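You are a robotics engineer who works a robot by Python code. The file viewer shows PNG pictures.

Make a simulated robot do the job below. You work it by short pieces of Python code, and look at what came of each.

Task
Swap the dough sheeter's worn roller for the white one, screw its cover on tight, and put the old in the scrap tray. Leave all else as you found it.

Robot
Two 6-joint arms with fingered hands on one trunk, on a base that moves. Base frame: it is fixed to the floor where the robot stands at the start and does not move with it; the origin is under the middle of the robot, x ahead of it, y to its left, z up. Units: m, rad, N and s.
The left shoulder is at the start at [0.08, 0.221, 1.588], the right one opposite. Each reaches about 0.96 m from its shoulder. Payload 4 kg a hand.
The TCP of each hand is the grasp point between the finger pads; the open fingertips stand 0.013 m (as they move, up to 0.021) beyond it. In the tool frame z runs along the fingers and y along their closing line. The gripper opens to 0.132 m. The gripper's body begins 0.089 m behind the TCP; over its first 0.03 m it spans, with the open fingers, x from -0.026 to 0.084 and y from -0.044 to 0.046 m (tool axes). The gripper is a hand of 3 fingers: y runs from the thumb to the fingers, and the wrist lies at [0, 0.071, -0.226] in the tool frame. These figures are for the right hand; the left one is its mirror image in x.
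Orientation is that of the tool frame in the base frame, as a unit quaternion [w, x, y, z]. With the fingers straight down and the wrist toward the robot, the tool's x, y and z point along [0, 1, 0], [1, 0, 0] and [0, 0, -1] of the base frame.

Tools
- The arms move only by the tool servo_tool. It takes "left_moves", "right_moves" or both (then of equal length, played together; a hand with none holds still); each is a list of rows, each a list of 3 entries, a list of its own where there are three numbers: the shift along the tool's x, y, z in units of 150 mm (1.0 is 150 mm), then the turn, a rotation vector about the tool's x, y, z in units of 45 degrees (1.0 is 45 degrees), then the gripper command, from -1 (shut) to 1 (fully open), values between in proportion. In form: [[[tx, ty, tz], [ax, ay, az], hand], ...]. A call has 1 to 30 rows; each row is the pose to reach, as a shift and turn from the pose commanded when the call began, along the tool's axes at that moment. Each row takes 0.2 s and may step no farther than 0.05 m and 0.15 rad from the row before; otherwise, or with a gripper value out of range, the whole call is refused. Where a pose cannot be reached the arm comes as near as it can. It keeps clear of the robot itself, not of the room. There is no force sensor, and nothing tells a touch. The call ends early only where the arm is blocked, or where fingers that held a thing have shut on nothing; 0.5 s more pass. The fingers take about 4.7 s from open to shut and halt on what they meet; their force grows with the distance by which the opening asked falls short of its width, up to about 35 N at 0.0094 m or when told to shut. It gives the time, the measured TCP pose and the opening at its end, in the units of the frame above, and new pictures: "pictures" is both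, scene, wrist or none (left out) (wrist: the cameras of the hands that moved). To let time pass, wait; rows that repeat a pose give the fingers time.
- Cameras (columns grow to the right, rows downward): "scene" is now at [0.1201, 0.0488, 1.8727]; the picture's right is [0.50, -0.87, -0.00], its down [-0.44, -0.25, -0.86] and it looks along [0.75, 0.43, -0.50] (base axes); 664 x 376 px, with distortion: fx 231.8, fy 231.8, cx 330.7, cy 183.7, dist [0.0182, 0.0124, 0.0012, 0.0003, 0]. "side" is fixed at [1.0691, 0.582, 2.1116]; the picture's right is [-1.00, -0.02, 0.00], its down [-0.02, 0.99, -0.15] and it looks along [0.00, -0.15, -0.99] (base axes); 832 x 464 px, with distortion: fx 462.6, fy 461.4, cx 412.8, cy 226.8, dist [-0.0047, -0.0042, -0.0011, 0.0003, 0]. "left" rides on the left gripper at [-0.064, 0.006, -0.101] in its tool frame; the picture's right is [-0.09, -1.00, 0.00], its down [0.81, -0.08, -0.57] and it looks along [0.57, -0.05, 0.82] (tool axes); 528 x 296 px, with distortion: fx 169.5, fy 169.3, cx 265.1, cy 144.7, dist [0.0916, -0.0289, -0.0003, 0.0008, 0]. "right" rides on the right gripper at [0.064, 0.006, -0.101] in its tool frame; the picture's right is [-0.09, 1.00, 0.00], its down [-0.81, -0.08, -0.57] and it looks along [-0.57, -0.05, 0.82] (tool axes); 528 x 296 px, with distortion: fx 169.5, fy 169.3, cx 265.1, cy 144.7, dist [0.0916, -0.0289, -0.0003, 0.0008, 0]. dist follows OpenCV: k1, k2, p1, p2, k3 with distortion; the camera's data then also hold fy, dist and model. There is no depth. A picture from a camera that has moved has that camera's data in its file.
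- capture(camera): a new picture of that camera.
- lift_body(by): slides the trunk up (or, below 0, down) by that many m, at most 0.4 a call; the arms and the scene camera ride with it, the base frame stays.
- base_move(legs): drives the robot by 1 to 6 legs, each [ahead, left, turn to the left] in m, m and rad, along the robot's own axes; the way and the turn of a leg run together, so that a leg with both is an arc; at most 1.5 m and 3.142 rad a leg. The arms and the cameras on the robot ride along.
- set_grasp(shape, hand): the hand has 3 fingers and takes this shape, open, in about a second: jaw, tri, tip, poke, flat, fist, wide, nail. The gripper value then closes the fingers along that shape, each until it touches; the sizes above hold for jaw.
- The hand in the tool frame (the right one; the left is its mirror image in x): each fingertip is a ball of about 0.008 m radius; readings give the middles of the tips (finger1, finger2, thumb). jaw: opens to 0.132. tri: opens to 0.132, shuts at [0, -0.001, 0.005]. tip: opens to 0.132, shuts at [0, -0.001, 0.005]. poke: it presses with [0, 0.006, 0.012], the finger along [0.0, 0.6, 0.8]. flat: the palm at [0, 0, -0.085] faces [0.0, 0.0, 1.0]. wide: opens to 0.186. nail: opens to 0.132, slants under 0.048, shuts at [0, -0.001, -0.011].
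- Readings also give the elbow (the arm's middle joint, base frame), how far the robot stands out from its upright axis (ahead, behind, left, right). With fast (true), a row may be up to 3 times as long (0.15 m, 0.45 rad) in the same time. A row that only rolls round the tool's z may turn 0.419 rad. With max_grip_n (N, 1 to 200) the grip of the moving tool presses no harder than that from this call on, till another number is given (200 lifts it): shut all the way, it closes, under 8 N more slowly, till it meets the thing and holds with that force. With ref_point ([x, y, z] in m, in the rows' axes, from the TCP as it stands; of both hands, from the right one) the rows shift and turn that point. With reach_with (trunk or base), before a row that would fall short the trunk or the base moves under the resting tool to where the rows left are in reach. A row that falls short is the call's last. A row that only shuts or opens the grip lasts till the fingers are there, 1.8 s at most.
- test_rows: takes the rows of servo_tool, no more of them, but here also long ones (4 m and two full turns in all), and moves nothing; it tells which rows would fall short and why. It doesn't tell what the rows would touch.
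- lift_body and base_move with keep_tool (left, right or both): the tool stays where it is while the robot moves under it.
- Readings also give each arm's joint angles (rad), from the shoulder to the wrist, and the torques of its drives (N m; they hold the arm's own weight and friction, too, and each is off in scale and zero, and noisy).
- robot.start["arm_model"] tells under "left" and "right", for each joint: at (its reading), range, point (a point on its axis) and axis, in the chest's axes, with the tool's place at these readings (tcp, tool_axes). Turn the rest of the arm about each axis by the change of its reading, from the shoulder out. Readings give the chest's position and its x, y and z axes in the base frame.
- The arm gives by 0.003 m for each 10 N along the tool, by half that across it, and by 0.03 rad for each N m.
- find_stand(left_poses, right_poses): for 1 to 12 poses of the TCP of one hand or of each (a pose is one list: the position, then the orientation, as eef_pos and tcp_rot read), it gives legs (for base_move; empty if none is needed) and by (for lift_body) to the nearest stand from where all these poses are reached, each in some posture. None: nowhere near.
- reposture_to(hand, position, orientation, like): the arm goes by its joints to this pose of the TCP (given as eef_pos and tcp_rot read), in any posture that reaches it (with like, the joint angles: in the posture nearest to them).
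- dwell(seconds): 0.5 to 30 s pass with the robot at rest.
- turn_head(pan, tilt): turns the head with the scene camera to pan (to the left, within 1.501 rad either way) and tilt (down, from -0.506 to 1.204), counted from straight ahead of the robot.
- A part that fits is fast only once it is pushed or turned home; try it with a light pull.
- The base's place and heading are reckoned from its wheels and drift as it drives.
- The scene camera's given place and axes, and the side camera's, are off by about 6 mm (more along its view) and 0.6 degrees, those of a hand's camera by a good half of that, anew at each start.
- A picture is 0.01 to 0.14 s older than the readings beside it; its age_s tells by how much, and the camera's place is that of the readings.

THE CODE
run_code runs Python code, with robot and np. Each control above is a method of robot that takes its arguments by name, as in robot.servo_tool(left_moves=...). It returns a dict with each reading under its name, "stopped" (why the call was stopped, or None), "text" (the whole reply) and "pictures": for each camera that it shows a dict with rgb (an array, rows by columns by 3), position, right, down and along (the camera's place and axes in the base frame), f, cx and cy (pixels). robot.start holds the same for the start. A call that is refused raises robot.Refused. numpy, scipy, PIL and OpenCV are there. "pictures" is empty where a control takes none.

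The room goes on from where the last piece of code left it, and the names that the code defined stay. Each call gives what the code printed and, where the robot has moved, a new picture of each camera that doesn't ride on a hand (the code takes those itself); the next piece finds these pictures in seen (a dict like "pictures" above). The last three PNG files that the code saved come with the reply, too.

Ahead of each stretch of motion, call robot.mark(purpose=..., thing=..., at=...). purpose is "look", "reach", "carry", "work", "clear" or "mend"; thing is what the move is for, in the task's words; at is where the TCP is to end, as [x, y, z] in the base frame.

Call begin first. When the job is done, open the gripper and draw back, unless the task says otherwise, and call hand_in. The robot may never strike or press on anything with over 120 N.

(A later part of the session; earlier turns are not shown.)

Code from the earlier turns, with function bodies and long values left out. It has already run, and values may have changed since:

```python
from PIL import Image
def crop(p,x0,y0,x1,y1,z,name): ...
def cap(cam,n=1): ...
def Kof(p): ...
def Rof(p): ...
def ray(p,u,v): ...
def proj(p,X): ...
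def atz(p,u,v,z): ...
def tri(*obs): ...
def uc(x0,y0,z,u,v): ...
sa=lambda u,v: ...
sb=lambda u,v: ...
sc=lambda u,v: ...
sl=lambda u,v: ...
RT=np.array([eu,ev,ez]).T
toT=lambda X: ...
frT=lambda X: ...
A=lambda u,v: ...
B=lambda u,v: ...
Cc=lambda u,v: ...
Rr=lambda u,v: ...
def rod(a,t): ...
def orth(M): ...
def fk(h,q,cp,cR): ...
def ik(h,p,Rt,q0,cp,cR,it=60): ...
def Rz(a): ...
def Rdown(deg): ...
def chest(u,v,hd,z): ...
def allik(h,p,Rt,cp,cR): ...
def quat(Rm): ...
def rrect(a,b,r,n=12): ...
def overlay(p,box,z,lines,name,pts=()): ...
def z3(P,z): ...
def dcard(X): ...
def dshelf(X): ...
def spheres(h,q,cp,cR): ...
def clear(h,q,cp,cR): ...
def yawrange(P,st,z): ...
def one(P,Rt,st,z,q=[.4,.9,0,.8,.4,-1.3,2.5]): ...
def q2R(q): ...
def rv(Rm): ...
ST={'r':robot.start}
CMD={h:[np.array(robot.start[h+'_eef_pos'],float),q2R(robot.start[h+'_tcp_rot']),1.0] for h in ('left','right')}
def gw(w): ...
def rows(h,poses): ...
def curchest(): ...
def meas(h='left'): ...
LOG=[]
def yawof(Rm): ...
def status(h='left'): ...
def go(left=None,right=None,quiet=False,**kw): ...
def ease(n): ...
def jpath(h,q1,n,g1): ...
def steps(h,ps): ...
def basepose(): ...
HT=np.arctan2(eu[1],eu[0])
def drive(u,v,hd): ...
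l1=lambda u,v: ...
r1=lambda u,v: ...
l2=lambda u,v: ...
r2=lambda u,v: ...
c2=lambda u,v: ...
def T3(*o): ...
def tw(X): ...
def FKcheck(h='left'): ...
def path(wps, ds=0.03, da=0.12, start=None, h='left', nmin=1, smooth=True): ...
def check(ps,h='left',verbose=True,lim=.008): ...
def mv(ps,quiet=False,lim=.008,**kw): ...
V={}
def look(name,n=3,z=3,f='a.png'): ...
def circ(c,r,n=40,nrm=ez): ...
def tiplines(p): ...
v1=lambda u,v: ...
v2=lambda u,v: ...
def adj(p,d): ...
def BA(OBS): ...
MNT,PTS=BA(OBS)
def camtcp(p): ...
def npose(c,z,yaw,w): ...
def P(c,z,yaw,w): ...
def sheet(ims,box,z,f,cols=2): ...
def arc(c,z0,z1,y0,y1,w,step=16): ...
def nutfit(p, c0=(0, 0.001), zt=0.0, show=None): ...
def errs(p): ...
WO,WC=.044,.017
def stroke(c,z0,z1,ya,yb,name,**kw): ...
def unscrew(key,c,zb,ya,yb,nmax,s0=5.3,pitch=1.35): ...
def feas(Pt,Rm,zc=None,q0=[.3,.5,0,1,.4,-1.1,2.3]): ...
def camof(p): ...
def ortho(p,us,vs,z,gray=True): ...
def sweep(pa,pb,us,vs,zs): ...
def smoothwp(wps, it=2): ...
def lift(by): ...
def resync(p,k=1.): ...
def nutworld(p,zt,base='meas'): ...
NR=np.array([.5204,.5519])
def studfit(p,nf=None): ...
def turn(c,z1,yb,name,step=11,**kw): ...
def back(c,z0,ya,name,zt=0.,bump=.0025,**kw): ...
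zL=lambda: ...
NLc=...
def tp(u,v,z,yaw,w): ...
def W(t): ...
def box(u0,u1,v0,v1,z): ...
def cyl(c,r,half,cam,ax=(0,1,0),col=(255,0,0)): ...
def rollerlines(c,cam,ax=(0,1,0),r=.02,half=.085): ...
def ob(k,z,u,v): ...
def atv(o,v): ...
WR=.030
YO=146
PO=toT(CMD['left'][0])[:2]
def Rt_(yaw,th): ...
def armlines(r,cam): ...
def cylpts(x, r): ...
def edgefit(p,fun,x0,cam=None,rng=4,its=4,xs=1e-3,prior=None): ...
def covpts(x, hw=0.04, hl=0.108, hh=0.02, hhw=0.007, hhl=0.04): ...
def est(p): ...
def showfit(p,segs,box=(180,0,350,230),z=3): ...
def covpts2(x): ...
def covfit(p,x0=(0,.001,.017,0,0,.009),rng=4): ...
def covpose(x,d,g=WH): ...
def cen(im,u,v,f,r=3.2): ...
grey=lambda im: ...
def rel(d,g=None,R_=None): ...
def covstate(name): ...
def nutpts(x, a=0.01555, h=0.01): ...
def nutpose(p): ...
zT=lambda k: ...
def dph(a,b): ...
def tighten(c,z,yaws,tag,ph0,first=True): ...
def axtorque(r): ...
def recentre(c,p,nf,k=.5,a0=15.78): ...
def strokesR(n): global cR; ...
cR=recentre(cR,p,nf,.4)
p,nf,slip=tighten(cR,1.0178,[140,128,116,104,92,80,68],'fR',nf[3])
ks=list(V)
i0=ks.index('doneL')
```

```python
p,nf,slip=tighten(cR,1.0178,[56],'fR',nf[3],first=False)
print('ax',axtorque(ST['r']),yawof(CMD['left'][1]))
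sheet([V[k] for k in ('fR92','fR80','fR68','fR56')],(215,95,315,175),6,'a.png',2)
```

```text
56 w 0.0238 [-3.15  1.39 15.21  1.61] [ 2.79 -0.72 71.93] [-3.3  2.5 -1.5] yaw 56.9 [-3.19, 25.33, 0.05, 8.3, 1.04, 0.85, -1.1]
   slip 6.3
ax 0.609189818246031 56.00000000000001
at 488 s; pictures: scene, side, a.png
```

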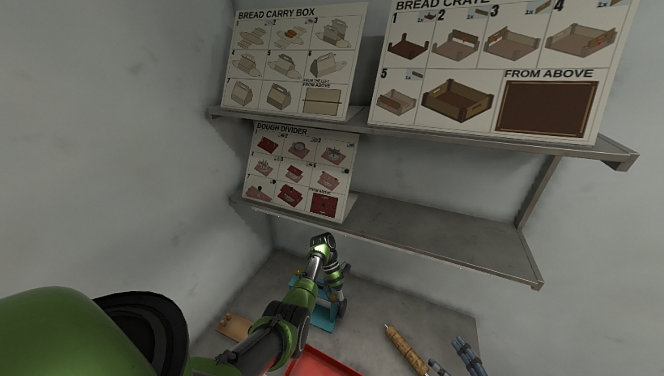

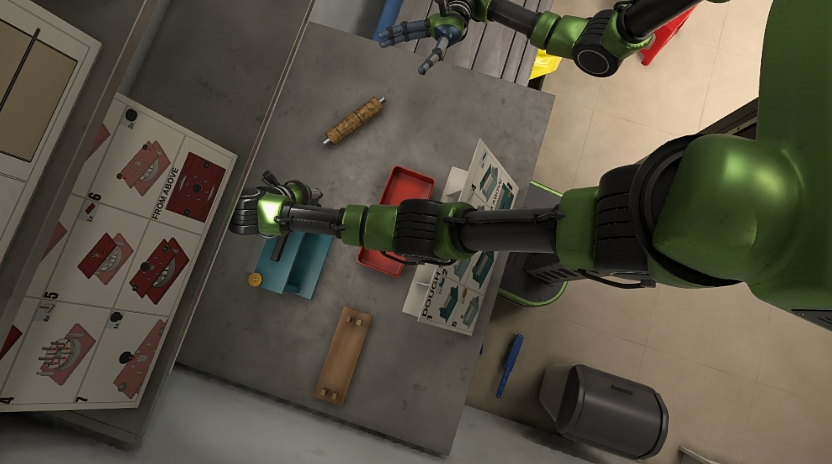

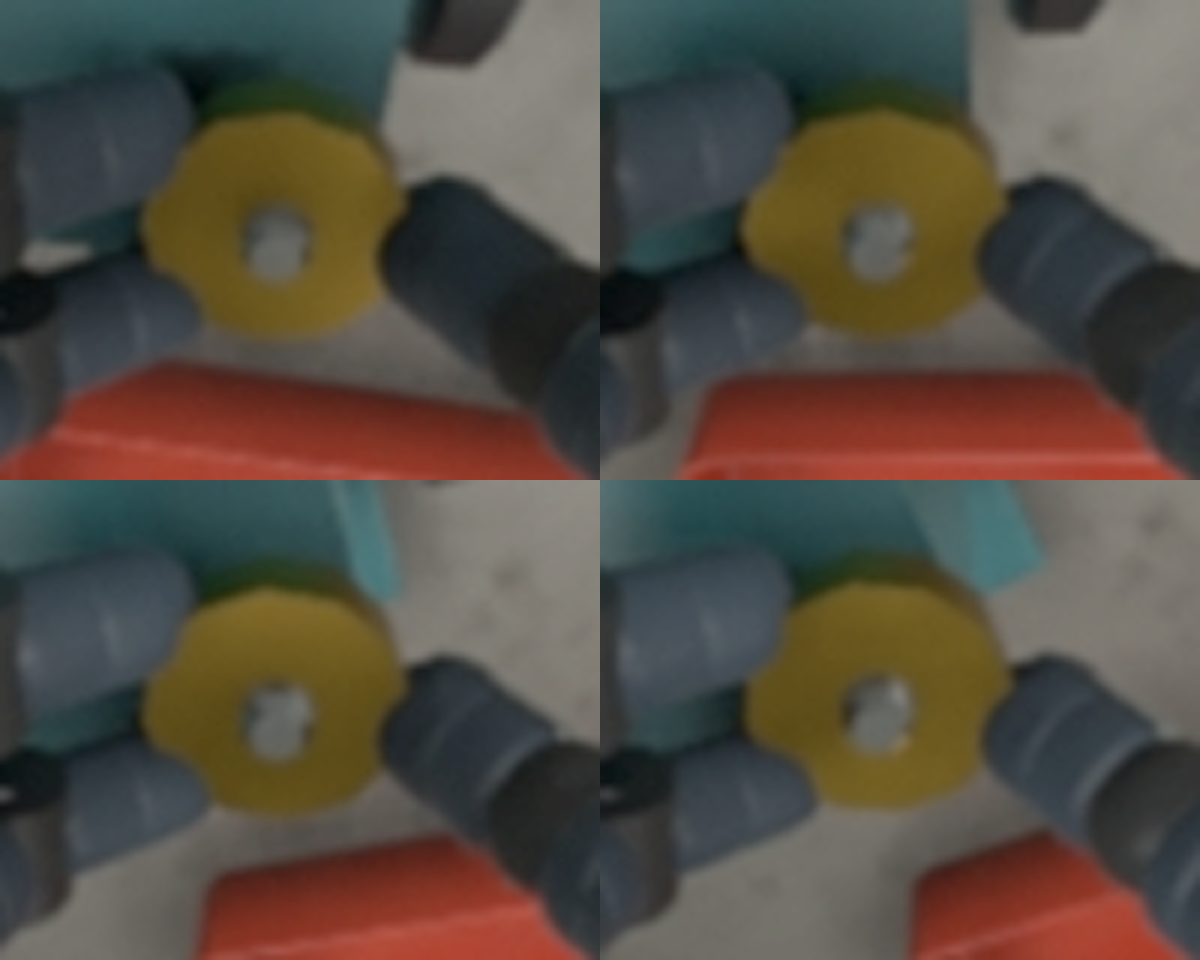

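```python
for k in V:
    q=V[k]
    if 'tcp' not in q: continue
    t=toT(q['tcp'][0])
    dR=np.linalg.norm(t[:2]-NR[:2]); dL=np.linalg.norm(t[:2]-NLc[:2])
    if min(dR,dL)<.01 and t[2]<1.05:
        zt=0 if (t[2]<1.026 or t[2]>1.036) else t[2]-1.016
        n_=nutfit(q,zt=zt); y=yawof(q['tcp'][1])
        print(k,'R' if dR<dL else 'L','z %.4f yaw %.1f'%(t[2],y),n_,'world cw phase %.1f'%((n_[3]-y)%30))
```

```text
d cw phase 4.5
o3 R z 1.0177 yaw 66.1 [-0.85  2.15 15.2  10.11] world cw phase 4.0
g3 R z 1.0185 yaw 168.0 [ 0.28  1.71 15.76 13.51] world cw phase 25.5
g4 R z 1.0185 yaw 168.3 [ 0.96  1.47 15.81  3.95] world cw phase 15.7
R408 R z 1.0183 yaw 168.2 [ 0.55  0.78 15.86 20.18] world cw phase 2.0
R510 R z 1.0190 yaw 168.2 [-0.04  0.71 15.63 10.14] world cw phase 22.0
R612 R z 1.0185 yaw 167.9 [-0.53  1.68 15.74 28.85] world cw phase 10.9
R714 R z 1.0185 yaw 168.2 [ 1.    1.43 15.81 21.71] world cw phase 3.5
R816 R z 1.0181 yaw 168.1 [ 0.24  1.29 15.87  9.87] world cw phase 21.8
R918 R z 1.0196 yaw 168.1 [ 0.78  0.91 15.78 25.65] world cw phase 7.5
R1020 R z 1.0190 yaw 168.0 [ 1.03  0.62 15.94 16.  ] world cw phase 28.0
R1122 R z 1.0227 yaw 168.2 [ 1.31  1.86 15.7   6.79] world cw phase 18.6
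up1 R z 1.0442 yaw 168.1 [ 1.65  1.95 15.74  6.68] world cw phase 18.6
v3 L z 1.0320 yaw 102.0 [-2.57  2.67 15.5  28.29] world cw phase 16.3
L0 L z 1.0161 yaw 101.2 [ 1.74  1.37 15.75 27.34] world cw phase 16.1
L91 L z 1.0155 yaw 192.3 [ 1.83  1.37 15.76 28.24] world cw phase 15.9
L182 L z 1.0159 yaw 191.7 [ 7.8   0.97 15.82 29.05] world cw phase 17.4
bL182 L z 1.0171 yaw 106.7 [ 8.48  0.95 15.76  4.28] world cw phase 17.5
bchk L z 1.0171 yaw 106.7 [ 8.47  0.94 15.76  2.01] world cw phase 15.3
bchk2 L z 1.0177 yaw 106.3 [ 2.8   0.57 15.59  1.83] world cw phase 15.6
L268 L z 1.0174 yaw 192.1 [ 2.35  1.38 15.66  3.88] world cw phase 21.7
bL268 L z 1.0181 yaw 105.9 [-0.71  0.76 15.55  7.5 ] world cw phase 21.6
L354 L z 1.0173 yaw 192.3 [-0.2   1.32 15.6   9.89] world cw phase 27.6
bL354 L z 1.0171 yaw 106.0 [-1.27  1.62 15.58 11.06] world cw phase 25.0
L440 L z 1.0168 yaw 192.1 [-0.77  1.55 15.68 12.84] world cw phase 0.7
bL440 L z 1.0185 yaw 105.9 [ 0.24  1.46 15.49 16.31] world cw phase 0.4
L526 L z 1.0172 yaw 192.1 [ 0.41  1.49 15.63 15.63] world cw phase 3.5
bL526 L z 1.0195 yaw 105.9 [ 0.57  1.53 15.53 19.69] world cw phase 3.8
L612 L z 1.0186 yaw 192.1 [ 0.92  1.47 15.65 19.45] world cw phase 7.3
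bL612 L z 1.0183 yaw 106.0 [ 0.24  1.41 15.6  21.98] world cw phase 5.9
L698 L z 1.0180 yaw 192.1 [ 0.3   1.63 15.7  21.83] world cw phase 9.7
bL698 L z 1.0194 yaw 106.0 [-0.28  1.11 15.51 25.13] world cw phase 9.1
L784 L z 1.0184 yaw 192.3 [-0.36  1.57 15.62 22.97] world cw phase 10.7
bL784 L z 1.0191 yaw 106.2 [-0.29  1.67 15.53 28.47] world cw phase 12.3
L870 L z 1.0202 yaw 192.1 [ 0.3   1.49 15.56 28.94] world cw phase 16.9
bL870 L z 1.0189 yaw 105.9 [-0.12  0.82 15.62  4.1 ] world cw phase 18.2
L956 L z 1.0185 yaw 192.1 [ 0.64  1.31 15.72  6.83] world cw phase 24.7
bL956 L z 1.0204 yaw 106.0 [-0.38  1.02 15.58 10.15] world cw phase 24.1
L1042 L z 1.0192 yaw 192.0 [ 0.    1.32 15.73 12.83] world cw phase 0.9
bL1042 L z 1.0208 yaw 106.0 [-0.72  1.27 15.48 16.31] world cw phase 0.3
L1128 L z 1.0223 yaw 192.1 [-0.46  1.83 15.6  19.03] world cw phase 6.9
up2 L z 1.0425 yaw 192.1 [-0.43  2.11 15.61 18.8 ] world cw phase 6.7
n3 L z 1.0454 yaw 189.9 [ 1.44  2.19 15.76 19.66] world cw phase 9.7
n4 L z 1.0292 yaw 189.9 [ 9.95  1.73 17.74 19.13] world cw phase 9.2
n5 L z 1.0188 yaw 189.9 [ 1.36  1.89 15.86 19.42] world cw phase 9.5
tL83 L z 1.0190 yaw 107.3 [ 1.77  1.46 15.81 19.57] world cw phase 2.3
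sL83 L z 1.0186 yaw 192.3 [ 0.17  1.81 15.68 13.93] world cw phase 1.6
tL168 L z 1.0178 yaw 107.1 [ 0.63  2.08 15.79 16.03] world cw phase 28.9
sL168 L z 1.0193 yaw 192.3 [ 1.4   2.16 15.79 11.01] world cw phase 28.7
tL253 L z 1.0178 yaw 107.3 [ 1.74  1.77 15.84 11.04] world cw phase 23.7
sL253 L z 1.0176 yaw 192.1 [ 0.71  1.35 15.81  5.16] world cw phase 23.1
tL338 L z 1.0173 yaw 107.1 [ 1.93  1.62 16.    7.68] world cw phase 20.6
sL338 L z 1.0175 yaw 192.1 [ 0.89  0.41 15.73  1.61] world cw phase 19.5
tL423 L z 1.0162 yaw 107.1 [ 2.01  1.72 15.92  1.48] world cw phase 14.4
sL423 L z 1.0197 yaw 192.3 [ 0.38  1.4  15.52 27.82] world cw phase 15.5
tL508 L z 1.0176 yaw 107.2 [-0.07  1.66 15.7  25.27] world cw phase 8.1
sL508 L z 1.0172 yaw 192.1 [ 0.5   1.79 15.68 19.52] world cw phase 7.4
tL593 L z 1.0165 yaw 107.2 [ 1.15  1.37 15.86 18.99] world cw phase 1.8
sL593 L z 1.0183 yaw 192.1 [ 0.55  1.57 15.6  13.47] world cw phase 1.3
tL678 L z 1.0166 yaw 107.3 [ 1.16  1.63 15.78 13.03] world cw phase 25.7
sL678 L z 1.0170 yaw 192.1 [ 0.69  0.69 15.71  6.52] world cw phase 24.4
tL763 L z 1.0154 yaw 107.2 [ 2.32  1.46 15.92 10.42] world cw phase 23.2
sL763 L z 1.0162 yaw 192.1 [ 1.51  1.49 15.74  4.66] world cw phase 22.5
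tL848 L z 1.0173 yaw 107.3 [ 1.38  1.67 15.8   4.85] world cw phase 17.5
sL848 L z 1.0171 yaw 192.1 [ 0.33  1.58 15.65 28.95] world cw phase 16.8
tL933 L z 1.0149 yaw 107.1 [ 0.81  1.51 15.78  0.5 ] world cw phase 13.4
sL933 L z 1.0172 yaw 192.3 [ 0.46  0.26 15.55 25.92] world cw phase 13.6
tL1018 L z 1.0156 yaw 107.2 [ 0.95  1.91 15.74 25.55] world cw phase 8.4
sL1018 L z 1.0180 yaw 192.3 [-0.51  1.71 15.51 21.9 ] world cw phase 9.6
fL148 L z 1.0166 yaw 147.8 [ 0.67  2.02 15.97 23.13] world cw phase 25.3
fL136 L z 1.0166 yaw 136.2 [ 0.63  2.11 15.92 24.76] world cw phase 8.6
fL124 L z 1.0149 yaw 124.3 [ 0.68  2.1  15.86 22.81] world cw phase 18.5
fL113 L z 1.0149 yaw 113.4 [ 0.68  2.03 15.81 22.57] world cw phase 29.2
fL107 L z 1.0148 yaw 107.5 [ 0.83  2.01 15.72 22.01] world cw phase 4.5
sL1103 L z 1.0172 yaw 192.0 [-0.59  1.48 15.48 16.89] world cw phase 4.9
gL180 L z 1.0149 yaw 180.2 [-1.7   1.4  15.81  9.91] world cw phase 9.7
gL168 L z 1.0168 yaw 168.4 [-1.65  1.25 15.92  7.84] world cw phase 19.4
gL156 L z 1.0151 yaw 156.6 [-1.91  1.08 16.01  5.14] world cw phase 28.5
gL144 L z 1.0165 yaw 144.6 [-3.27  1.55 15.85 28.2 ] world cw phase 3.6
doneL L z 1.0395 yaw 144.2 [ 3.49  5.36 12.03 20.27] world cw phase 26.1
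m3 R z 1.0475 yaw 168.0 [ 0.46  0.95 15.61  7.46] world cw phase 19.5
m4 R z 1.0280 yaw 167.9 [ 8.18  0.29 17.43  7.24] world cw phase 19.3
m5 R z 1.0210 yaw 168.1 [ 1.16  0.25 15.78  5.05] world cw phase 16.9
tR106 R z 1.0209 yaw 62.1 [ 1.09  0.5  15.42  6.8 ] world cw phase 4.7
sR106 R z 1.0183 yaw 169.9 [ 1.04  1.3  16.03 23.21] world cw phase 3.4
tR214 R z 1.0154 yaw 62.4 [ 1.63  1.55 15.93 22.19] world cw phase 19.8
chk R z 1.0154 yaw 62.4 [ 1.7   1.58 15.93 23.2 ] world cw phase 20.8
sR214 R z 1.0200 yaw 170.1 [ 0.24  1.02 15.6  10.35] world cw phase 20.2
tR322 R z 1.0214 yaw 62.4 [ 0.03  1.57 15.37 10.57] world cw phase 8.2
sR322 R z 1.0213 yaw 170.0 [ 1.11  1.31 15.63 25.84] world cw phase 5.8
tR430 R z 1.0185 yaw 62.2 [ 1.63  1.55 15.4  25.8 ] world cw phase 23.6
sR430 R z 1.0195 yaw 170.3 [-0.66  0.64 15.67 13.39] world cw phase 23.1
tR538 R z 1.0185 yaw 61.9 [ 0.09  1.54 15.45 11.11] world cw phase 9.2
sR538 R z 1.0173 yaw 170.3 [ 1.01  1.18 15.84 28.79] world cw phase 8.5
tR646 R z 1.0171 yaw 62.2 [ 0.97  1.69 15.64 26.36] world cw phase 24.2
sR646 R z 1.0184 yaw 170.3 [ 0.53  1.39 15.68 16.7 ] world cw phase 26.4
tR754 R z 1.0171 yaw 62.1 [ 0.64  1.45 15.45 17.07] world cw phase 15.0
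sR754 R z 1.0184 yaw 170.1 [-0.47  1.05 15.65  5.05] world cw phase 14.9
tR862 R z 1.0164 yaw 62.2 [-0.3   1.25 15.43  1.82] world cw phase 29.7
sR862 R z 1.0179 yaw 169.8 [ 0.21  0.91 15.66 19.79] world cw phase 0.0
tR970 R z 1.0161 yaw 61.9 [ 0.96  1.67 15.51 22.74] world cw phase 20.8
sR970 R z 1.0184 yaw 170.0 [-0.41  1.41 15.52 10.08] world cw phase 20.1
tR1078 R z 1.0167 yaw 62.2 [-0.15  1.31 15.19 10.15] world cw phase 8.0
sR1078 R z 1.0176 yaw 170.0 [-1.02  2.02 15.51 25.76] world cw phase 5.7
fR140 R z 1.0170 yaw 140.2 [-1.37  1.87 15.53 22.38] world cw phase 2.2
fR128 R z 1.0175 yaw 128.3 [-1.51  1.87 15.47 22.23] world cw phase 13.9
fR116 R z 1.0173 yaw 116.6 [-1.78  1.78 15.4  21.84] world cw phase 25.2
fR104 R z 1.0175 yaw 104.6 [-1.84  1.77 15.34 19.64] world cw phase 5.1
fR92 R z 1.0164 yaw 92.5 [-1.77  1.48 15.31 16.51] world cw phase 14.0
fR80 R z 1.0176 yaw 80.7 [-2.02  1.33 15.3  13.6 ] world cw phase 22.9
fR68 R z 1.0174 yaw 69.2 [-2.2   1.51 15.3   7.94] world cw phase 28.8
fR56 R z 1.0161 yaw 56.9 [-3.15  1.39 15.21  1.61] world cw phase 4.7
at 488 s; pictures: none, as the robot has not moved
```

```python
q=V['doneL']
for zt in (.022,.024,.026):
    n_=nutfit(q,zt=zt); print(n_,(n_[3]-yawof(q['tcp'][1]))%30)
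for k in list(V)[:12]:
    q=V[k]
    if 'tcp' not in q: continue
    t=toT(q['tcp'][0])
    if np.linalg.norm(t[:2]-NR[:2])<.01 and t[2]<1.05:
        zt=0 if t[2]<1.026 else t[2]-1.016
        n_=nutfit(q,zt=zt); y=yawof(q['tcp'][1]); print(k,'z %.4f yaw %.1f'%(t[2],y),n_,'world cw phase %.1f'%((n_[3]-y)%30),studfit(q,n_))
crop(V['doneL'],215,115,315,195,8,'a.png')
```

```text
[-1.43 -0.22 15.71 26.04] 1.8722117404168728
[-0.41 -0.31 15.96 26.3 ] 2.132211740416878
[ 0.6  -0.37 16.21 26.18] 2.0122117404168876
v2 z 1.0272 yaw 66.1 [-0.65 -1.46 15.31 19.96] world cw phase 13.8 [-0.16 -0.03 49.46]
g0 z 1.0156 yaw 66.1 [ 0.7   1.41 15.53 24.39] world cw phase 18.3 [ 2.51 -0.37 71.05]
g1 z 1.0154 yaw 85.9 [ 0.64  1.42 15.53 22.59] world cw phase 26.7 [ 3.57 -0.16 58.13]
g2 z 1.0159 yaw 168.2 [ 0.55  0.95 15.81 22.7 ] world cw phase 4.5 [ 4.88  0.04 46.19]
o3 z 1.0177 yaw 66.1 [-0.85  2.15 15.2  10.11] world cw phase 4.0 [ 2.32 -0.89 63.71]
g3 z 1.0185 yaw 168.0 [ 0.28  1.71 15.76 13.51] world cw phase 25.5 [ 4.19  0.1  46.64]
g4 z 1.0185 yaw 168.3 [ 0.96  1.47 15.81  3.95] world cw phase 15.7 [ 4.1   0.08 47.66]
R408 z 1.0183 yaw 168.2 [ 0.55  0.78 15.86 20.18] world cw phase 2.0 [ 3.68  0.04 44.77]
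R510 z 1.0190 yaw 168.2 [-0.04  0.71 15.63 10.14] world cw phase 22.0 [ 3.36  0.08 46.52]
R612 z 1.0185 yaw 167.9 [-0.53  1.68 15.74 28.85] world cw phase 10.9 [ 2.98  0.14 43.88]
at 488 s; pictures: a.png
```

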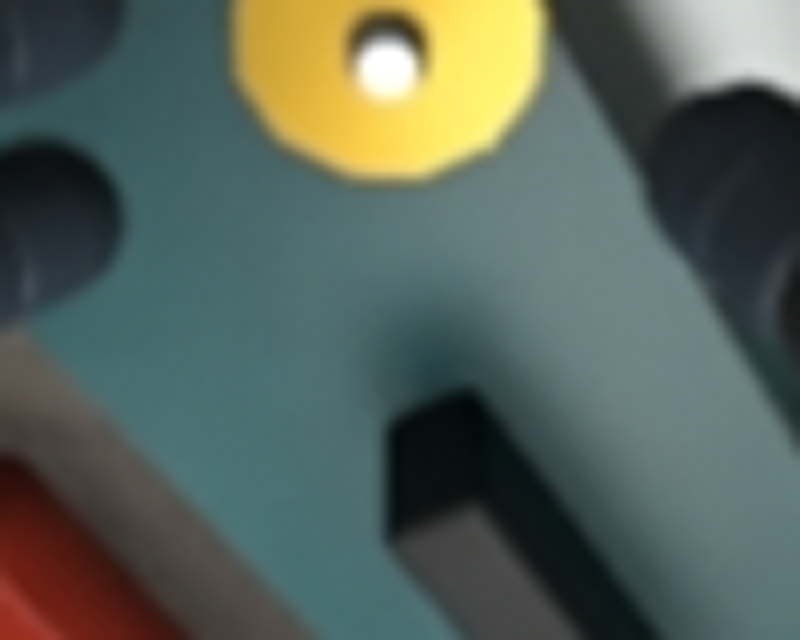

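```python
print(PO,YO,WR,ST['r']['stands out'],ST['r']['trunk travel left (down, up)'],toT(ST['r']['right_eef_pos']),toT(ST['r']['right_elbow']))
for j in robot.start['arm_model']['left']['joints'] if 'joints' in robot.start['arm_model']['left'] else [robot.start['arm_model']['left']]: print(j)
```

```text
[0.5139 0.2547] 146 0.03 [0.705, 0.29, 0.451, 0.334] [-0.84, 0.0] [0.3856 0.1825 1.1821] [-0.0128  0.0523  1.2165]
{'at': [0.0, 0.64664, 0.0, 1.1671, 0.00017, -2.00887, 0.00052], 'range': [[-1.8675, 1.8675], [-1.15192, 2.16421], [0.0, 0.0], [0.03491, 2.56563], [-2.86234, 2.86234], [-2.00713, 2.00713], [-3.00197, 3.00197]], 'point': [[0.0734, 0.2197, 0.1042], [0.0738, 0.2198, 0.0006], [0.1419, 0.2198, -0.0889], [0.331, 0.22, -0.2749], [0.4464, 0.22, -0.2849], [0.672, 0.2199, -0.2281], [0.6586, 0.22, -0.2968]], 'axis': [[-0.0039, -0.0007, 1.0], [0.0, -1.0, -0.0007], [0.0, 0.0, 0.0], [0.0, -1.0, -0.0007], [-0.9697, 0.0002, -0.2442], [0.0, -1.0, -0.0005], [0.1903, -0.0005, 0.9817]], 'slides': [False, False, False, False, False, False, False], 'tcp': [0.7196, 0.2201, -0.4597], 'tool_axes': [[-0.0004, 1.0, 0.0006], [0.8743, 0.0001, 0.4853], [0.4853, 0.0007, -0.8743]]}
at 488 s; pictures: none, as the robot has not moved
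```

```python
b0,h0=basepose(); print(toT(b0),np.degrees(h0-HT),ST['r']['chest position'])
PTR=np.array([.31,.487,.887])
for du in (0,-.05,-.10,-.15,-.2,-.25):
    st=(-.136+du,.306-du*np.tan(np.radians(7.4))*0,-7.4)
    for yaw,q0 in ((178,[.1,.5,0,1.,.0,-1.3,2.9]),(-2,[.1,.3,0,1.,.0,-1.9,0])):
        for th in (-20,-10,0,10,20,30):
            o=one(PTR,Rt_(yaw,th),st,1.587,q0)
            if o[0]<1e-3 and o[2][0]>-.01: print(du,yaw,th,o)
```

```text
[-0.1361  0.3056  0.    ] -7.32764391360754 [0.6371, 0.3313, 1.587]
-0.05 -2 0 (0.0, array([ 0.06,  0.28,  0.  ,  1.03,  0.03, -2.01,  0.04]), array([-0.004,  0.21 ]))
-0.1 -2 -10 (0.0, array([ 0.06,  0.3 ,  0.  ,  1.03,  0.01, -1.85,  0.04]), array([-0.003,  0.229]))
-0.1 -2 0 (0.0, array([ 0.06,  0.47,  0.  ,  0.73,  0.02, -1.9 ,  0.03]), array([0.017, 0.21 ]))
-0.15 -2 -10 (0.0, array([ 0.06,  0.5 ,  0.  ,  0.71,  0.01, -1.74,  0.03]), array([0.015, 0.229]))
-0.2 -2 -20 (0.0, array([ 0.07,  0.54,  0.  ,  0.65, -0.  , -1.54,  0.03]), array([0.005, 0.258]))
at 488 s; pictures: none, as the robot has not moved
```

```python
print([k for k in V if 'old' in k.lower() or k.startswith('o') or k.startswith('w')], list(MNT))
ps_=cap('side',3); pr=cap('right',3)
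ax_=RT@np.array([np.cos(np.radians(56)),np.sin(np.radians(56)),0])
cs=adj(ps_,MNT['side']) if 'side' in MNT else ps_
cr=adj(pr,MNT['right']) if 'right' in MNT else pr
axT=(np.cos(np.radians(56)),np.sin(np.radians(56)),0)
overlay(cs,(300,80,460,290),5,rollerlines(np.array([.513,.256,.880]),cs,axT,.022)+[(box(.25,.37,.345,.63,.895),(0,255,0))],'a.png')
overlay(cr,(0,0,528,296),2,rollerlines(np.array([.513,.256,.880]),cr,axT,.022)+[(box(.25,.37,.345,.63,.895),(0,255,0))],'b.png')
for du in (-.10,-.11,-.12,-.13,-.14):
    for th in (0,4,8): print(du,th,one(PTR,Rt_(-2,th),(-.136+du,.306,-7.4),1.587,[.1,.4,0,.8,0,-1.9,0]),one(PTR+[0,0,.06],Rt_(-2,th),(-.136+du,.306,-7.4),1.587,[.1,.4,0,.8,0,-1.9,0]))
```

```text
['o3', 'w1', 'w2', 'w3', 'w4', 'w5', 'w6', 'w7', 'w8'] ['left', 'right', 'scene', 'side']
-0.1 0 (0.0, array([ 0.06,  0.47,  0.  ,  0.73,  0.02, -1.9 ,  0.03]), array([0.017, 0.21 ])) (0.053, array([ 0.06,  0.38,  0.  ,  1.06,  0.02, -2.01,  0.04]), array([0.031, 0.163]))
-0.1 4 (0.0, array([ 0.07,  0.58,  0.  ,  0.52,  0.02, -1.87,  0.03]), array([0.037, 0.206])) (0.061, array([ 0.07,  0.44,  0.  ,  0.95,  0.03, -2.01,  0.03]), array([0.038, 0.155]))
-0.1 8 (0.009, array([ 0.07,  0.68,  0.  ,  0.33,  0.02, -1.85,  0.02]), array([0.059, 0.202])) (0.063, array([ 0.07,  0.51,  0.  ,  0.82,  0.03, -2.01,  0.03]), array([0.045, 0.15 ]))
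-0.11 0 (0.0, array([ 0.06,  0.52,  0.  ,  0.64,  0.02, -1.86,  0.03]), array([0.023, 0.21 ])) (0.045, array([ 0.07,  0.42,  0.  ,  1.01,  0.02, -2.01,  0.03]), array([0.034, 0.163]))
-0.11 4 (0.0, array([ 0.07,  0.68,  0.  ,  0.33,  0.02, -1.78,  0.02]), array([0.054, 0.206])) (0.051, array([ 0.07,  0.48,  0.  ,  0.89,  0.02, -2.01,  0.03]), array([0.042, 0.156]))
-0.11 8 (0.02, array([ 0.07,  0.75,  0.  ,  0.2 ,  0.02, -1.79,  0.02]), array([0.071, 0.201])) (0.049, array([ 0.07,  0.56,  0.  ,  0.74,  0.03, -2.01,  0.03]), array([0.052, 0.151]))
-0.12 0 (0.0, array([ 0.07,  0.58,  0.  ,  0.53,  0.02, -1.82,  0.03]), array([0.032, 0.21 ])) (0.036, array([ 0.07,  0.45,  0.  ,  0.95,  0.02, -2.01,  0.03]), array([0.038, 0.164]))
-0.12 4 (0.015, array([ 0.07,  0.7 ,  0.  ,  0.31,  0.02, -1.78,  0.02]), array([0.056, 0.205])) (0.039, array([ 0.07,  0.52,  0.  ,  0.81,  0.02, -2.01,  0.03]), array([0.048, 0.157]))
-0.12 8 (0.027, array([ 0.07,  0.76,  0.  ,  0.2 ,  0.02, -1.79,  0.02]), array([0.07, 0.2 ])) (0.032, array([ 0.07,  0.61,  0.  ,  0.64,  0.03, -2.01,  0.03]), array([0.061, 0.152]))
-0.13 0 (0.0, array([ 0.07,  0.68,  0.  ,  0.35,  0.02, -1.73,  0.02]), array([0.048, 0.21 ])) (0.026, array([ 0.07,  0.49,  0.  ,  0.88,  0.02, -2.01,  0.03]), array([0.042, 0.164]))
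-0.13 4 (0.02, array([ 0.07,  0.76,  0.  ,  0.2 ,  0.02, -1.73,  0.02]), array([0.066, 0.204])) (0.026, array([ 0.07,  0.57,  0.  ,  0.73,  0.02, -2.01,  0.03]), array([0.054, 0.157]))
-0.13 8 (0.034, array([ 0.07,  0.76,  0.  ,  0.2 ,  0.02, -1.8 ,  0.02]), array([0.069, 0.2  ])) (0.01, array([ 0.07,  0.68,  0.  ,  0.51,  0.02, -2.01,  0.02]), array([0.073, 0.153]))
-0.14 0 (0.022, array([ 0.07,  0.71,  0.  ,  0.29,  0.02, -1.71,  0.02]), array([0.054, 0.21 ])) (0.015, array([ 0.07,  0.54,  0.  ,  0.81,  0.02, -2.01,  0.03]), array([0.047, 0.165]))
-0.14 4 (0.027, array([ 0.07,  0.77,  0.  ,  0.2 ,  0.02, -1.73,  0.02]), array([0.066, 0.204])) (0.009, array([ 0.07,  0.62,  0.  ,  0.64,  0.02, -2.01,  0.02]), array([0.062, 0.158]))
-0.14 8 (0.042, array([ 0.07,  0.77,  0.  ,  0.2 ,  0.02, -1.8 ,  0.02]), array([0.069, 0.2  ])) (0.0, array([ 0.07,  0.81,  0.  ,  0.25,  0.02, -1.91,  0.02]), array([0.098, 0.153]))
at 488 s; pictures: a.png, b.png
```

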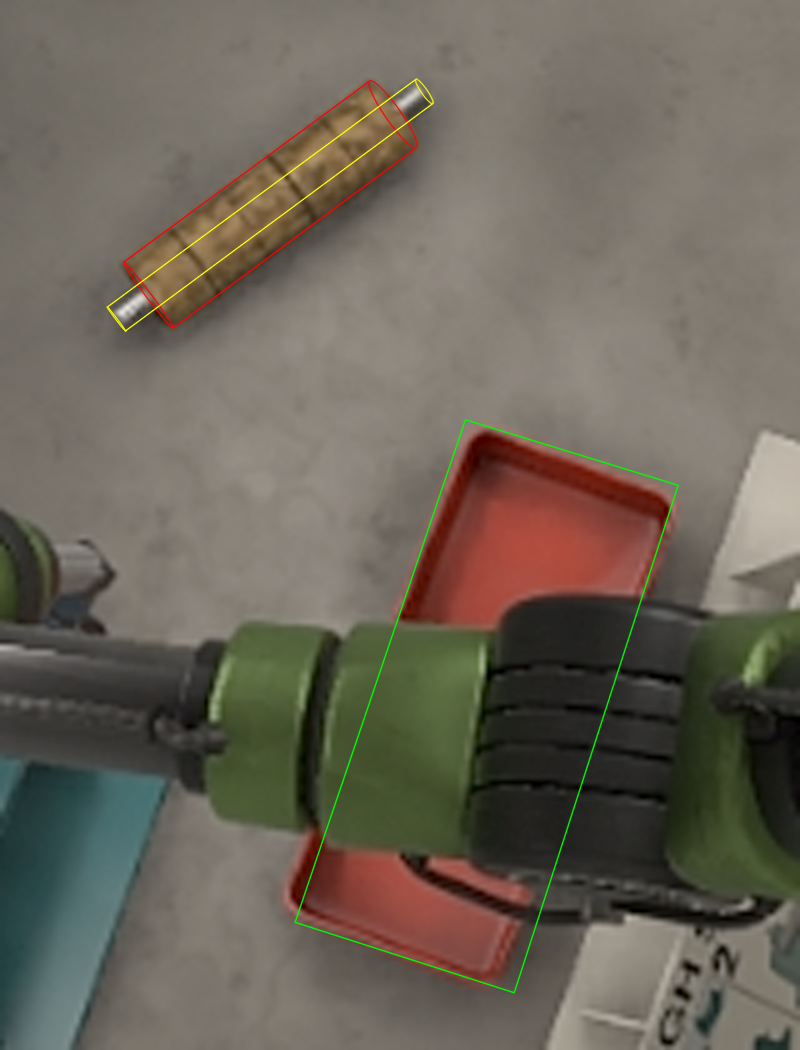

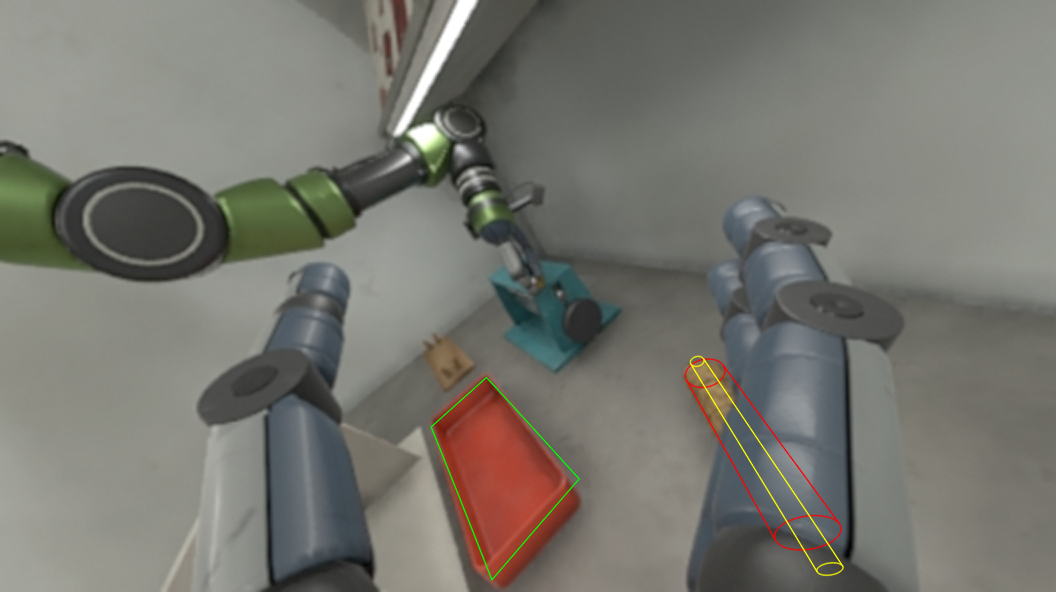

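```python
c0=toT(CMD['left'][0])
ps1=[rel([0,0,0],.048),rel([0,0,.008],.05),rel([-.001,-.002,.022],.052)]
sv=[np.array(c) for c in CMD['left']]; CMD['left']=[ps1[-1][0],ps1[-1][1],ps1[-1][2]]
ps2=path(smoothwp([tp(.505,.50,1.045,70,.064),tp(.505,.30,1.02,132,.064),tp(PO[0],PO[1],.975,YO,.064),tp(PO[0],PO[1],.935,YO,.064)]),ds=.03)
CMD['left']=[sv[0],sv[1],float(sv[2])]
print(check(ps1+ps2))
# clearance to the parked right hand
cp,cRr=curchest(); q=np.array(ST['r']['left_joint angles'],float); CR,rR=spheres('right',ST['r']['right_joint angles'],cp,cRr)
CR=np.r_[CR,np.array(ST['r']['right_fingertips'])]; rR=np.r_[rR,[.012]*3]
def selfclr(ps,q):
    m=[]
    for p_,R_,g_ in ps:
        q,e,_=ik('left',p_,R_,q,cp,cRr); C,r_=spheres('left',q,cp,cRr); m.append((np.linalg.norm(C[:,None]-CR[None],axis=2)-r_[:,None]-rR[None]).min())
    return np.round(m,3)
print(selfclr(ps1+ps2+[W(tp(PO[0],PO[1],.882,YO,.064))],q)); print(toT(np.array(ST['r']['right_fingertips'])))
for r,c in LOG[60:72]: print(r['clock'],toT(c[0]).round(3),'yaw %.1f'%yawof(c[1]),toT(r['right_eef_pos']),r['chest position'][2])
```

```text
n 19 ikerr 0.0068 card 0.056 shelf 0.004 qend [-0.3   0.47  0.    0.9   0.17 -0.68  2.89] q4min 0.85 q6min -2.01 q7max 2.90
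False
[0.314 0.314 0.313 0.307 0.287 0.267 0.249 0.23  0.212 0.196 0.179 0.159 0.141 0.123 0.106 0.091 0.077 0.068 0.068 0.08 ]
[[-0.654  -0.1234  0.0048]
 [-0.6766 -0.1314  0.0053]
 [-0.6216 -0.2697  0.0034]]
223.1 [0.546 0.646 1.012] yaw 180.0 [0.3877 0.1822 1.1817] 1.5872
225.5 [0.546 0.647 0.97 ] yaw 180.0 [0.3887 0.1823 1.18  ] 1.5879
227.6 [0.546 0.647 1.048] yaw 180.0 [0.3882 0.1824 1.1802] 1.5869
232.4 [0.51  0.255 0.892] yaw 146.0 [0.3869 0.1812 1.1813] 1.5869
233.9 [0.514 0.255 0.881] yaw 146.0 [0.3864 0.1821 1.1821] 1.5881
235.3 [0.514 0.255 0.881] yaw 146.0 [0.3864 0.1817 1.1818] 1.5873
241.6 [0.324 0.867 0.945] yaw 180.0 [0.3864 0.1819 1.1806] 1.5878
244.8 [0.336 0.867 0.9  ] yaw 180.0 [0.3866 0.1822 1.1806] 1.5868
249.6 [0.546 0.647 1.055] yaw 180.0 [0.3866 0.1817 1.1806] 1.5866
251.4 [0.548 0.648 1.006] yaw 180.0 [0.3867 0.1817 1.1805] 1.5866
253.0 [0.547 0.648 0.984] yaw 180.0 [0.3867 0.1817 1.1805] 1.5866
254.5 [0.547 0.648 0.964] yaw 180.0 [0.3866 0.1817 1.1805] 1.5866
at 488 s; pictures: none, as the robot has not moved
```

```python
ps1=[rel([0,0,0],.048)]+[P(cR,z,y,w) for z,y,w in ((1.020,60,.05),(1.0235,67.5,.052),(1.027,75,.054),(1.0305,82.5,.056),(1.034,90,.058),(1.038,97.5,.06),(1.042,105,.062))]
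sv=[np.array(c) for c in CMD['left']]; CMD['left']=[ps1[-1][0],ps1[-1][1],ps1[-1][2]]
ps2=path(smoothwp([tp(.508,.545,1.050,111,.064),tp(.49,.48,1.052,120,.064),tp(.505,.30,1.0,142,.064),tp(PO[0],PO[1],.96,YO,.064),tp(PO[0],PO[1],.93,YO,.064)]),ds=.03)
CMD['left']=[sv[0],sv[1],float(sv[2])]
for p_,R_,g_ in ps1+ps2: print(toT(p_).round(3),round(yawof(R_)),end='; ')
print(selfclr(ps1+ps2,np.array(ST['r']['left_joint angles'],float)))
if check(ps1+ps2):
    robot.mark(purpose='clear',thing='cover nut',at=ps1[-1][0].tolist())
    mv(ps1); p=look('doneR',n=2,f=None); n_=nutfit(p,zt=toT(meas()[0])[2]-1.016); print(n_,(n_[3]-yawof(meas()[1]))%30,errs(p))
    robot.mark(purpose='reach',thing='worn roller',at=frT([PO[0],PO[1],.882]).tolist())
    mv(ps2); p=look('old1',n=2,z=2); print(errs(p))
    cm=camof(p); overlay(cm,(0,0,528,296),2,rollerlines(np.array([.513,.256,.880]),cm,axT,.022),'a.png')
    crop(V['doneR'],0,0,528,296,2,'b.png')
```

```text
[0.52  0.55  1.018] 56; [0.52 0.55 1.02] 60; [0.521 0.55  1.024] 68; [0.521 0.55  1.027] 75; [0.521 0.55  1.03 ] 82; [0.521 0.55  1.034] 90; [0.521 0.55  1.038] 98; [0.521 0.55  1.042] 105; [0.514 0.548 1.046] 108; [0.503 0.525 1.05 ] 114; [0.496 0.498 1.051] 117; [0.494 0.471 1.046] 121; [0.494 0.444 1.04 ] 124; [0.495 0.417 1.034] 128; [0.498 0.39  1.026] 131; [0.5   0.363 1.018] 134; [0.502 0.337 1.009] 137; [0.505 0.311 0.999] 140; [0.508 0.286 0.987] 143; [0.512 0.266 0.969] 145; [0.514 0.255 0.944] 146; [0.514 0.255 0.93 ] 146; [0.314 0.315 0.317 0.318 0.319 0.319 0.319 0.319 0.318 0.3   0.273 0.248 0.225 0.203 0.18  0.157 0.136 0.116 0.096 0.081 0.068 0.068]
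n 22 ikerr 0.0001 card 0.046 shelf 0.013 qend [-0.3   0.47  0.    0.87  0.17 -0.67  2.88] q4min 0.85 q6min -1.96 q7max 2.90
n 8 ikerr 0.0001 card 0.082 shelf 0.013 qend [ 0.32  0.45  0.    1.25  0.7  -1.62  1.71] q4min 0.85 q6min -1.96 q7max 1.71
left t 490.8 stop None T [0.5209 0.5493 1.0448] yaw 104.9 err mm [-0.5 -1.1  2.8] deg [ 0.05  0.25 -0.1 ] w 0.0616 chest z 1.5874
   q [ 0.326  0.44   0.     1.262  0.696 -1.632  1.703] tau [-1.47 17.22  0.03  6.88  0.28  0.05  0.02]
[ 0.84  1.24 15.65 16.9 ] 1.9968419321200486 [-0.8 -0.5  1.7]
n 14 ikerr 0.0000 card 0.047 shelf 0.016 qend [-0.3   0.46  0.    0.88  0.18 -0.67  2.87] q4min 0.88 q6min -1.61 q7max 2.89
left t 494.2 stop None T [0.5147 0.2544 0.9297] yaw 146.2 err mm [ 0.7 -0.3 -0.3] deg [0.12 0.23 0.23] w 0.0631 chest z 1.5866
   q [-0.298  0.464  0.     0.888  0.171 -0.668  2.88 ] tau [-0.63 17.51  0.18  6.49  0.03  0.48 -0.07]
[0.6 0.2 0.3]
at 494 s; pictures: scene, side, a.png, b.png
```

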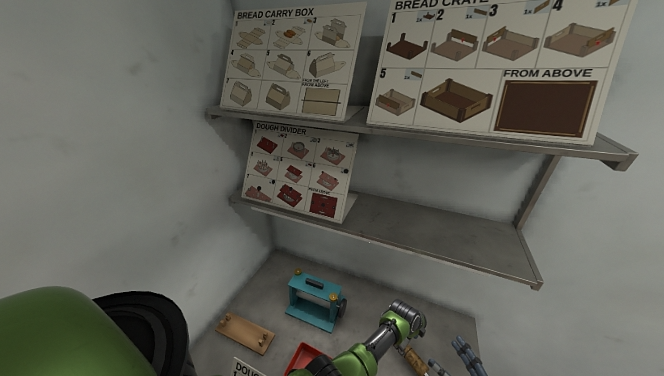

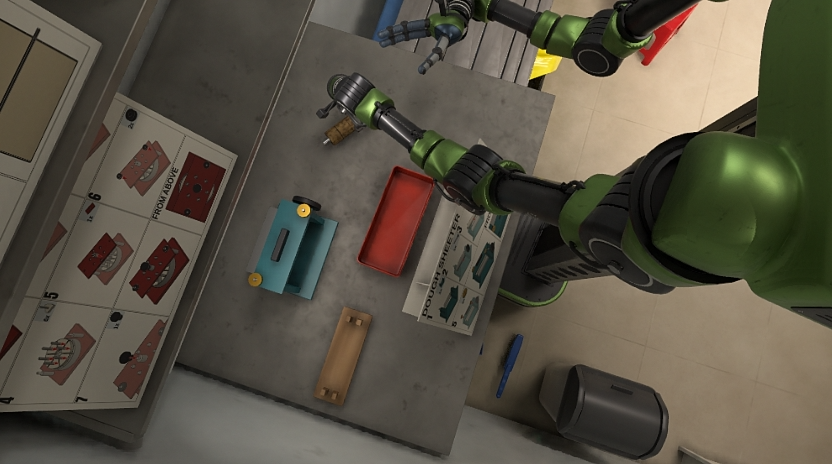

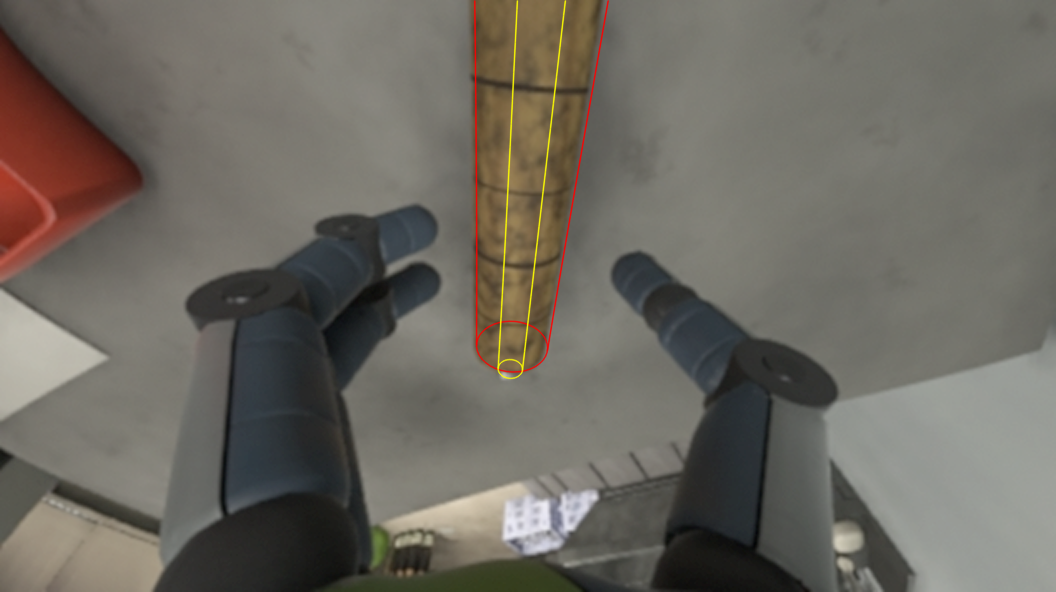

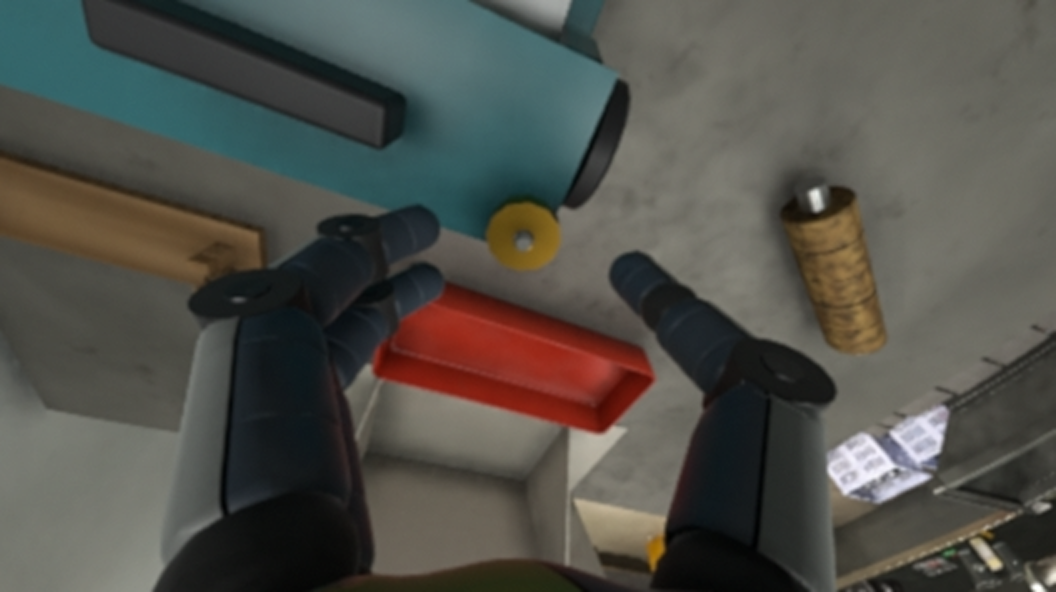

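```python
ps_=cap('side',3); cs=adj(ps_,MNT['side']); pr=cap('right',3); cr=adj(pr,MNT['right'])
def trayl(c,ang,hw,hl,z,rc=.012):
    pts=[]
    for k,(sx,sy) in enumerate(((1,1),(-1,1),(-1,-1),(1,-1))):
        for t in np.radians(90*k+np.linspace(0,90,4)): pts.append([sx*(hw-rc)+rc*np.cos(t),sy*(hl-rc)+rc*np.sin(t),0])
    pts=np.array(pts+[pts[0]])@Rz(np.radians(ang)).T+[c[0],c[1],z]; return frT(pts)
# triangulate rim corners: side camera against hand pictures
def redmask(p):
    im=p['rgb'].astype(float); return (im[...,0]-im[...,1])/(im.sum(2)+20)
cams=[cs,camof(V['doneR']),camof(V['fR68']),camof(V['sR1078']),cr]
def show(x):
    L=[(trayl(x[:2],x[2],x[3],x[4],x[5]),(0,255,0)),(trayl(x[:2],x[2],x[3]-.006,x[4]-.006,.862),(0,255,255))]
    a=overlay(cs,(340,150,460,290),4,L,'a.png'); o=[overlay(c_,(0,0,528,296),2,L,'b.png') for c_ in cams[1:]]
    Image.fromarray(np.vstack([np.hstack(o[:2]),np.hstack(o[2:])])).save('b.png')
TRY=[.3125,.4875,-2.3,.057,.14,.89]
show(TRY)
```

```text
at 494 s; pictures: a.png
```

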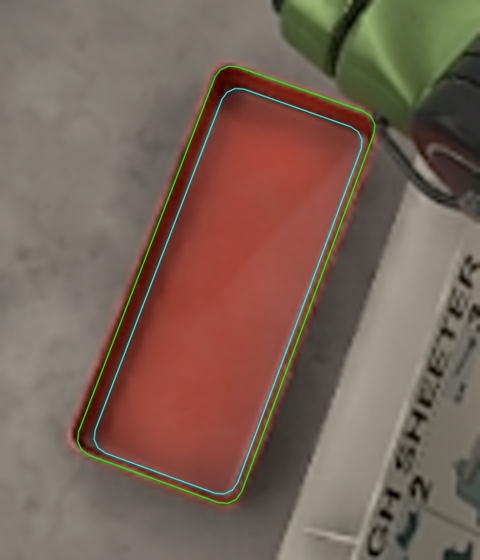

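View b.png

```text
The path b.png is not an absolute path, it should start with `/`. Maybe you meant /b.png?
```

```python
import os; print(os.getcwd())
def show(x):
    L=[(trayl(x[:2],x[2],x[3],x[4],x[5]),(0,255,0)),(trayl(x[:2],x[2],x[3]-.006,x[4]-.006,.862),(0,255,255))]
    bx=[(170,110,350,250),(240,110,420,250),(0,10,180,150),(170,156,350,296)]
    o=[overlay(c_,b_,3,L,'b.png') for c_,b_ in zip(cams[1:],bx)]
    Image.fromarray(np.vstack([np.hstack(o[:2]),np.hstack(o[2:])])).save('c.png')
TRY=[.3125,.4875,-2.3,.059,.141,.90]
show(TRY)
```

```text
/workdir/runs/start0
at 494 s; pictures: b.png, c.png
```

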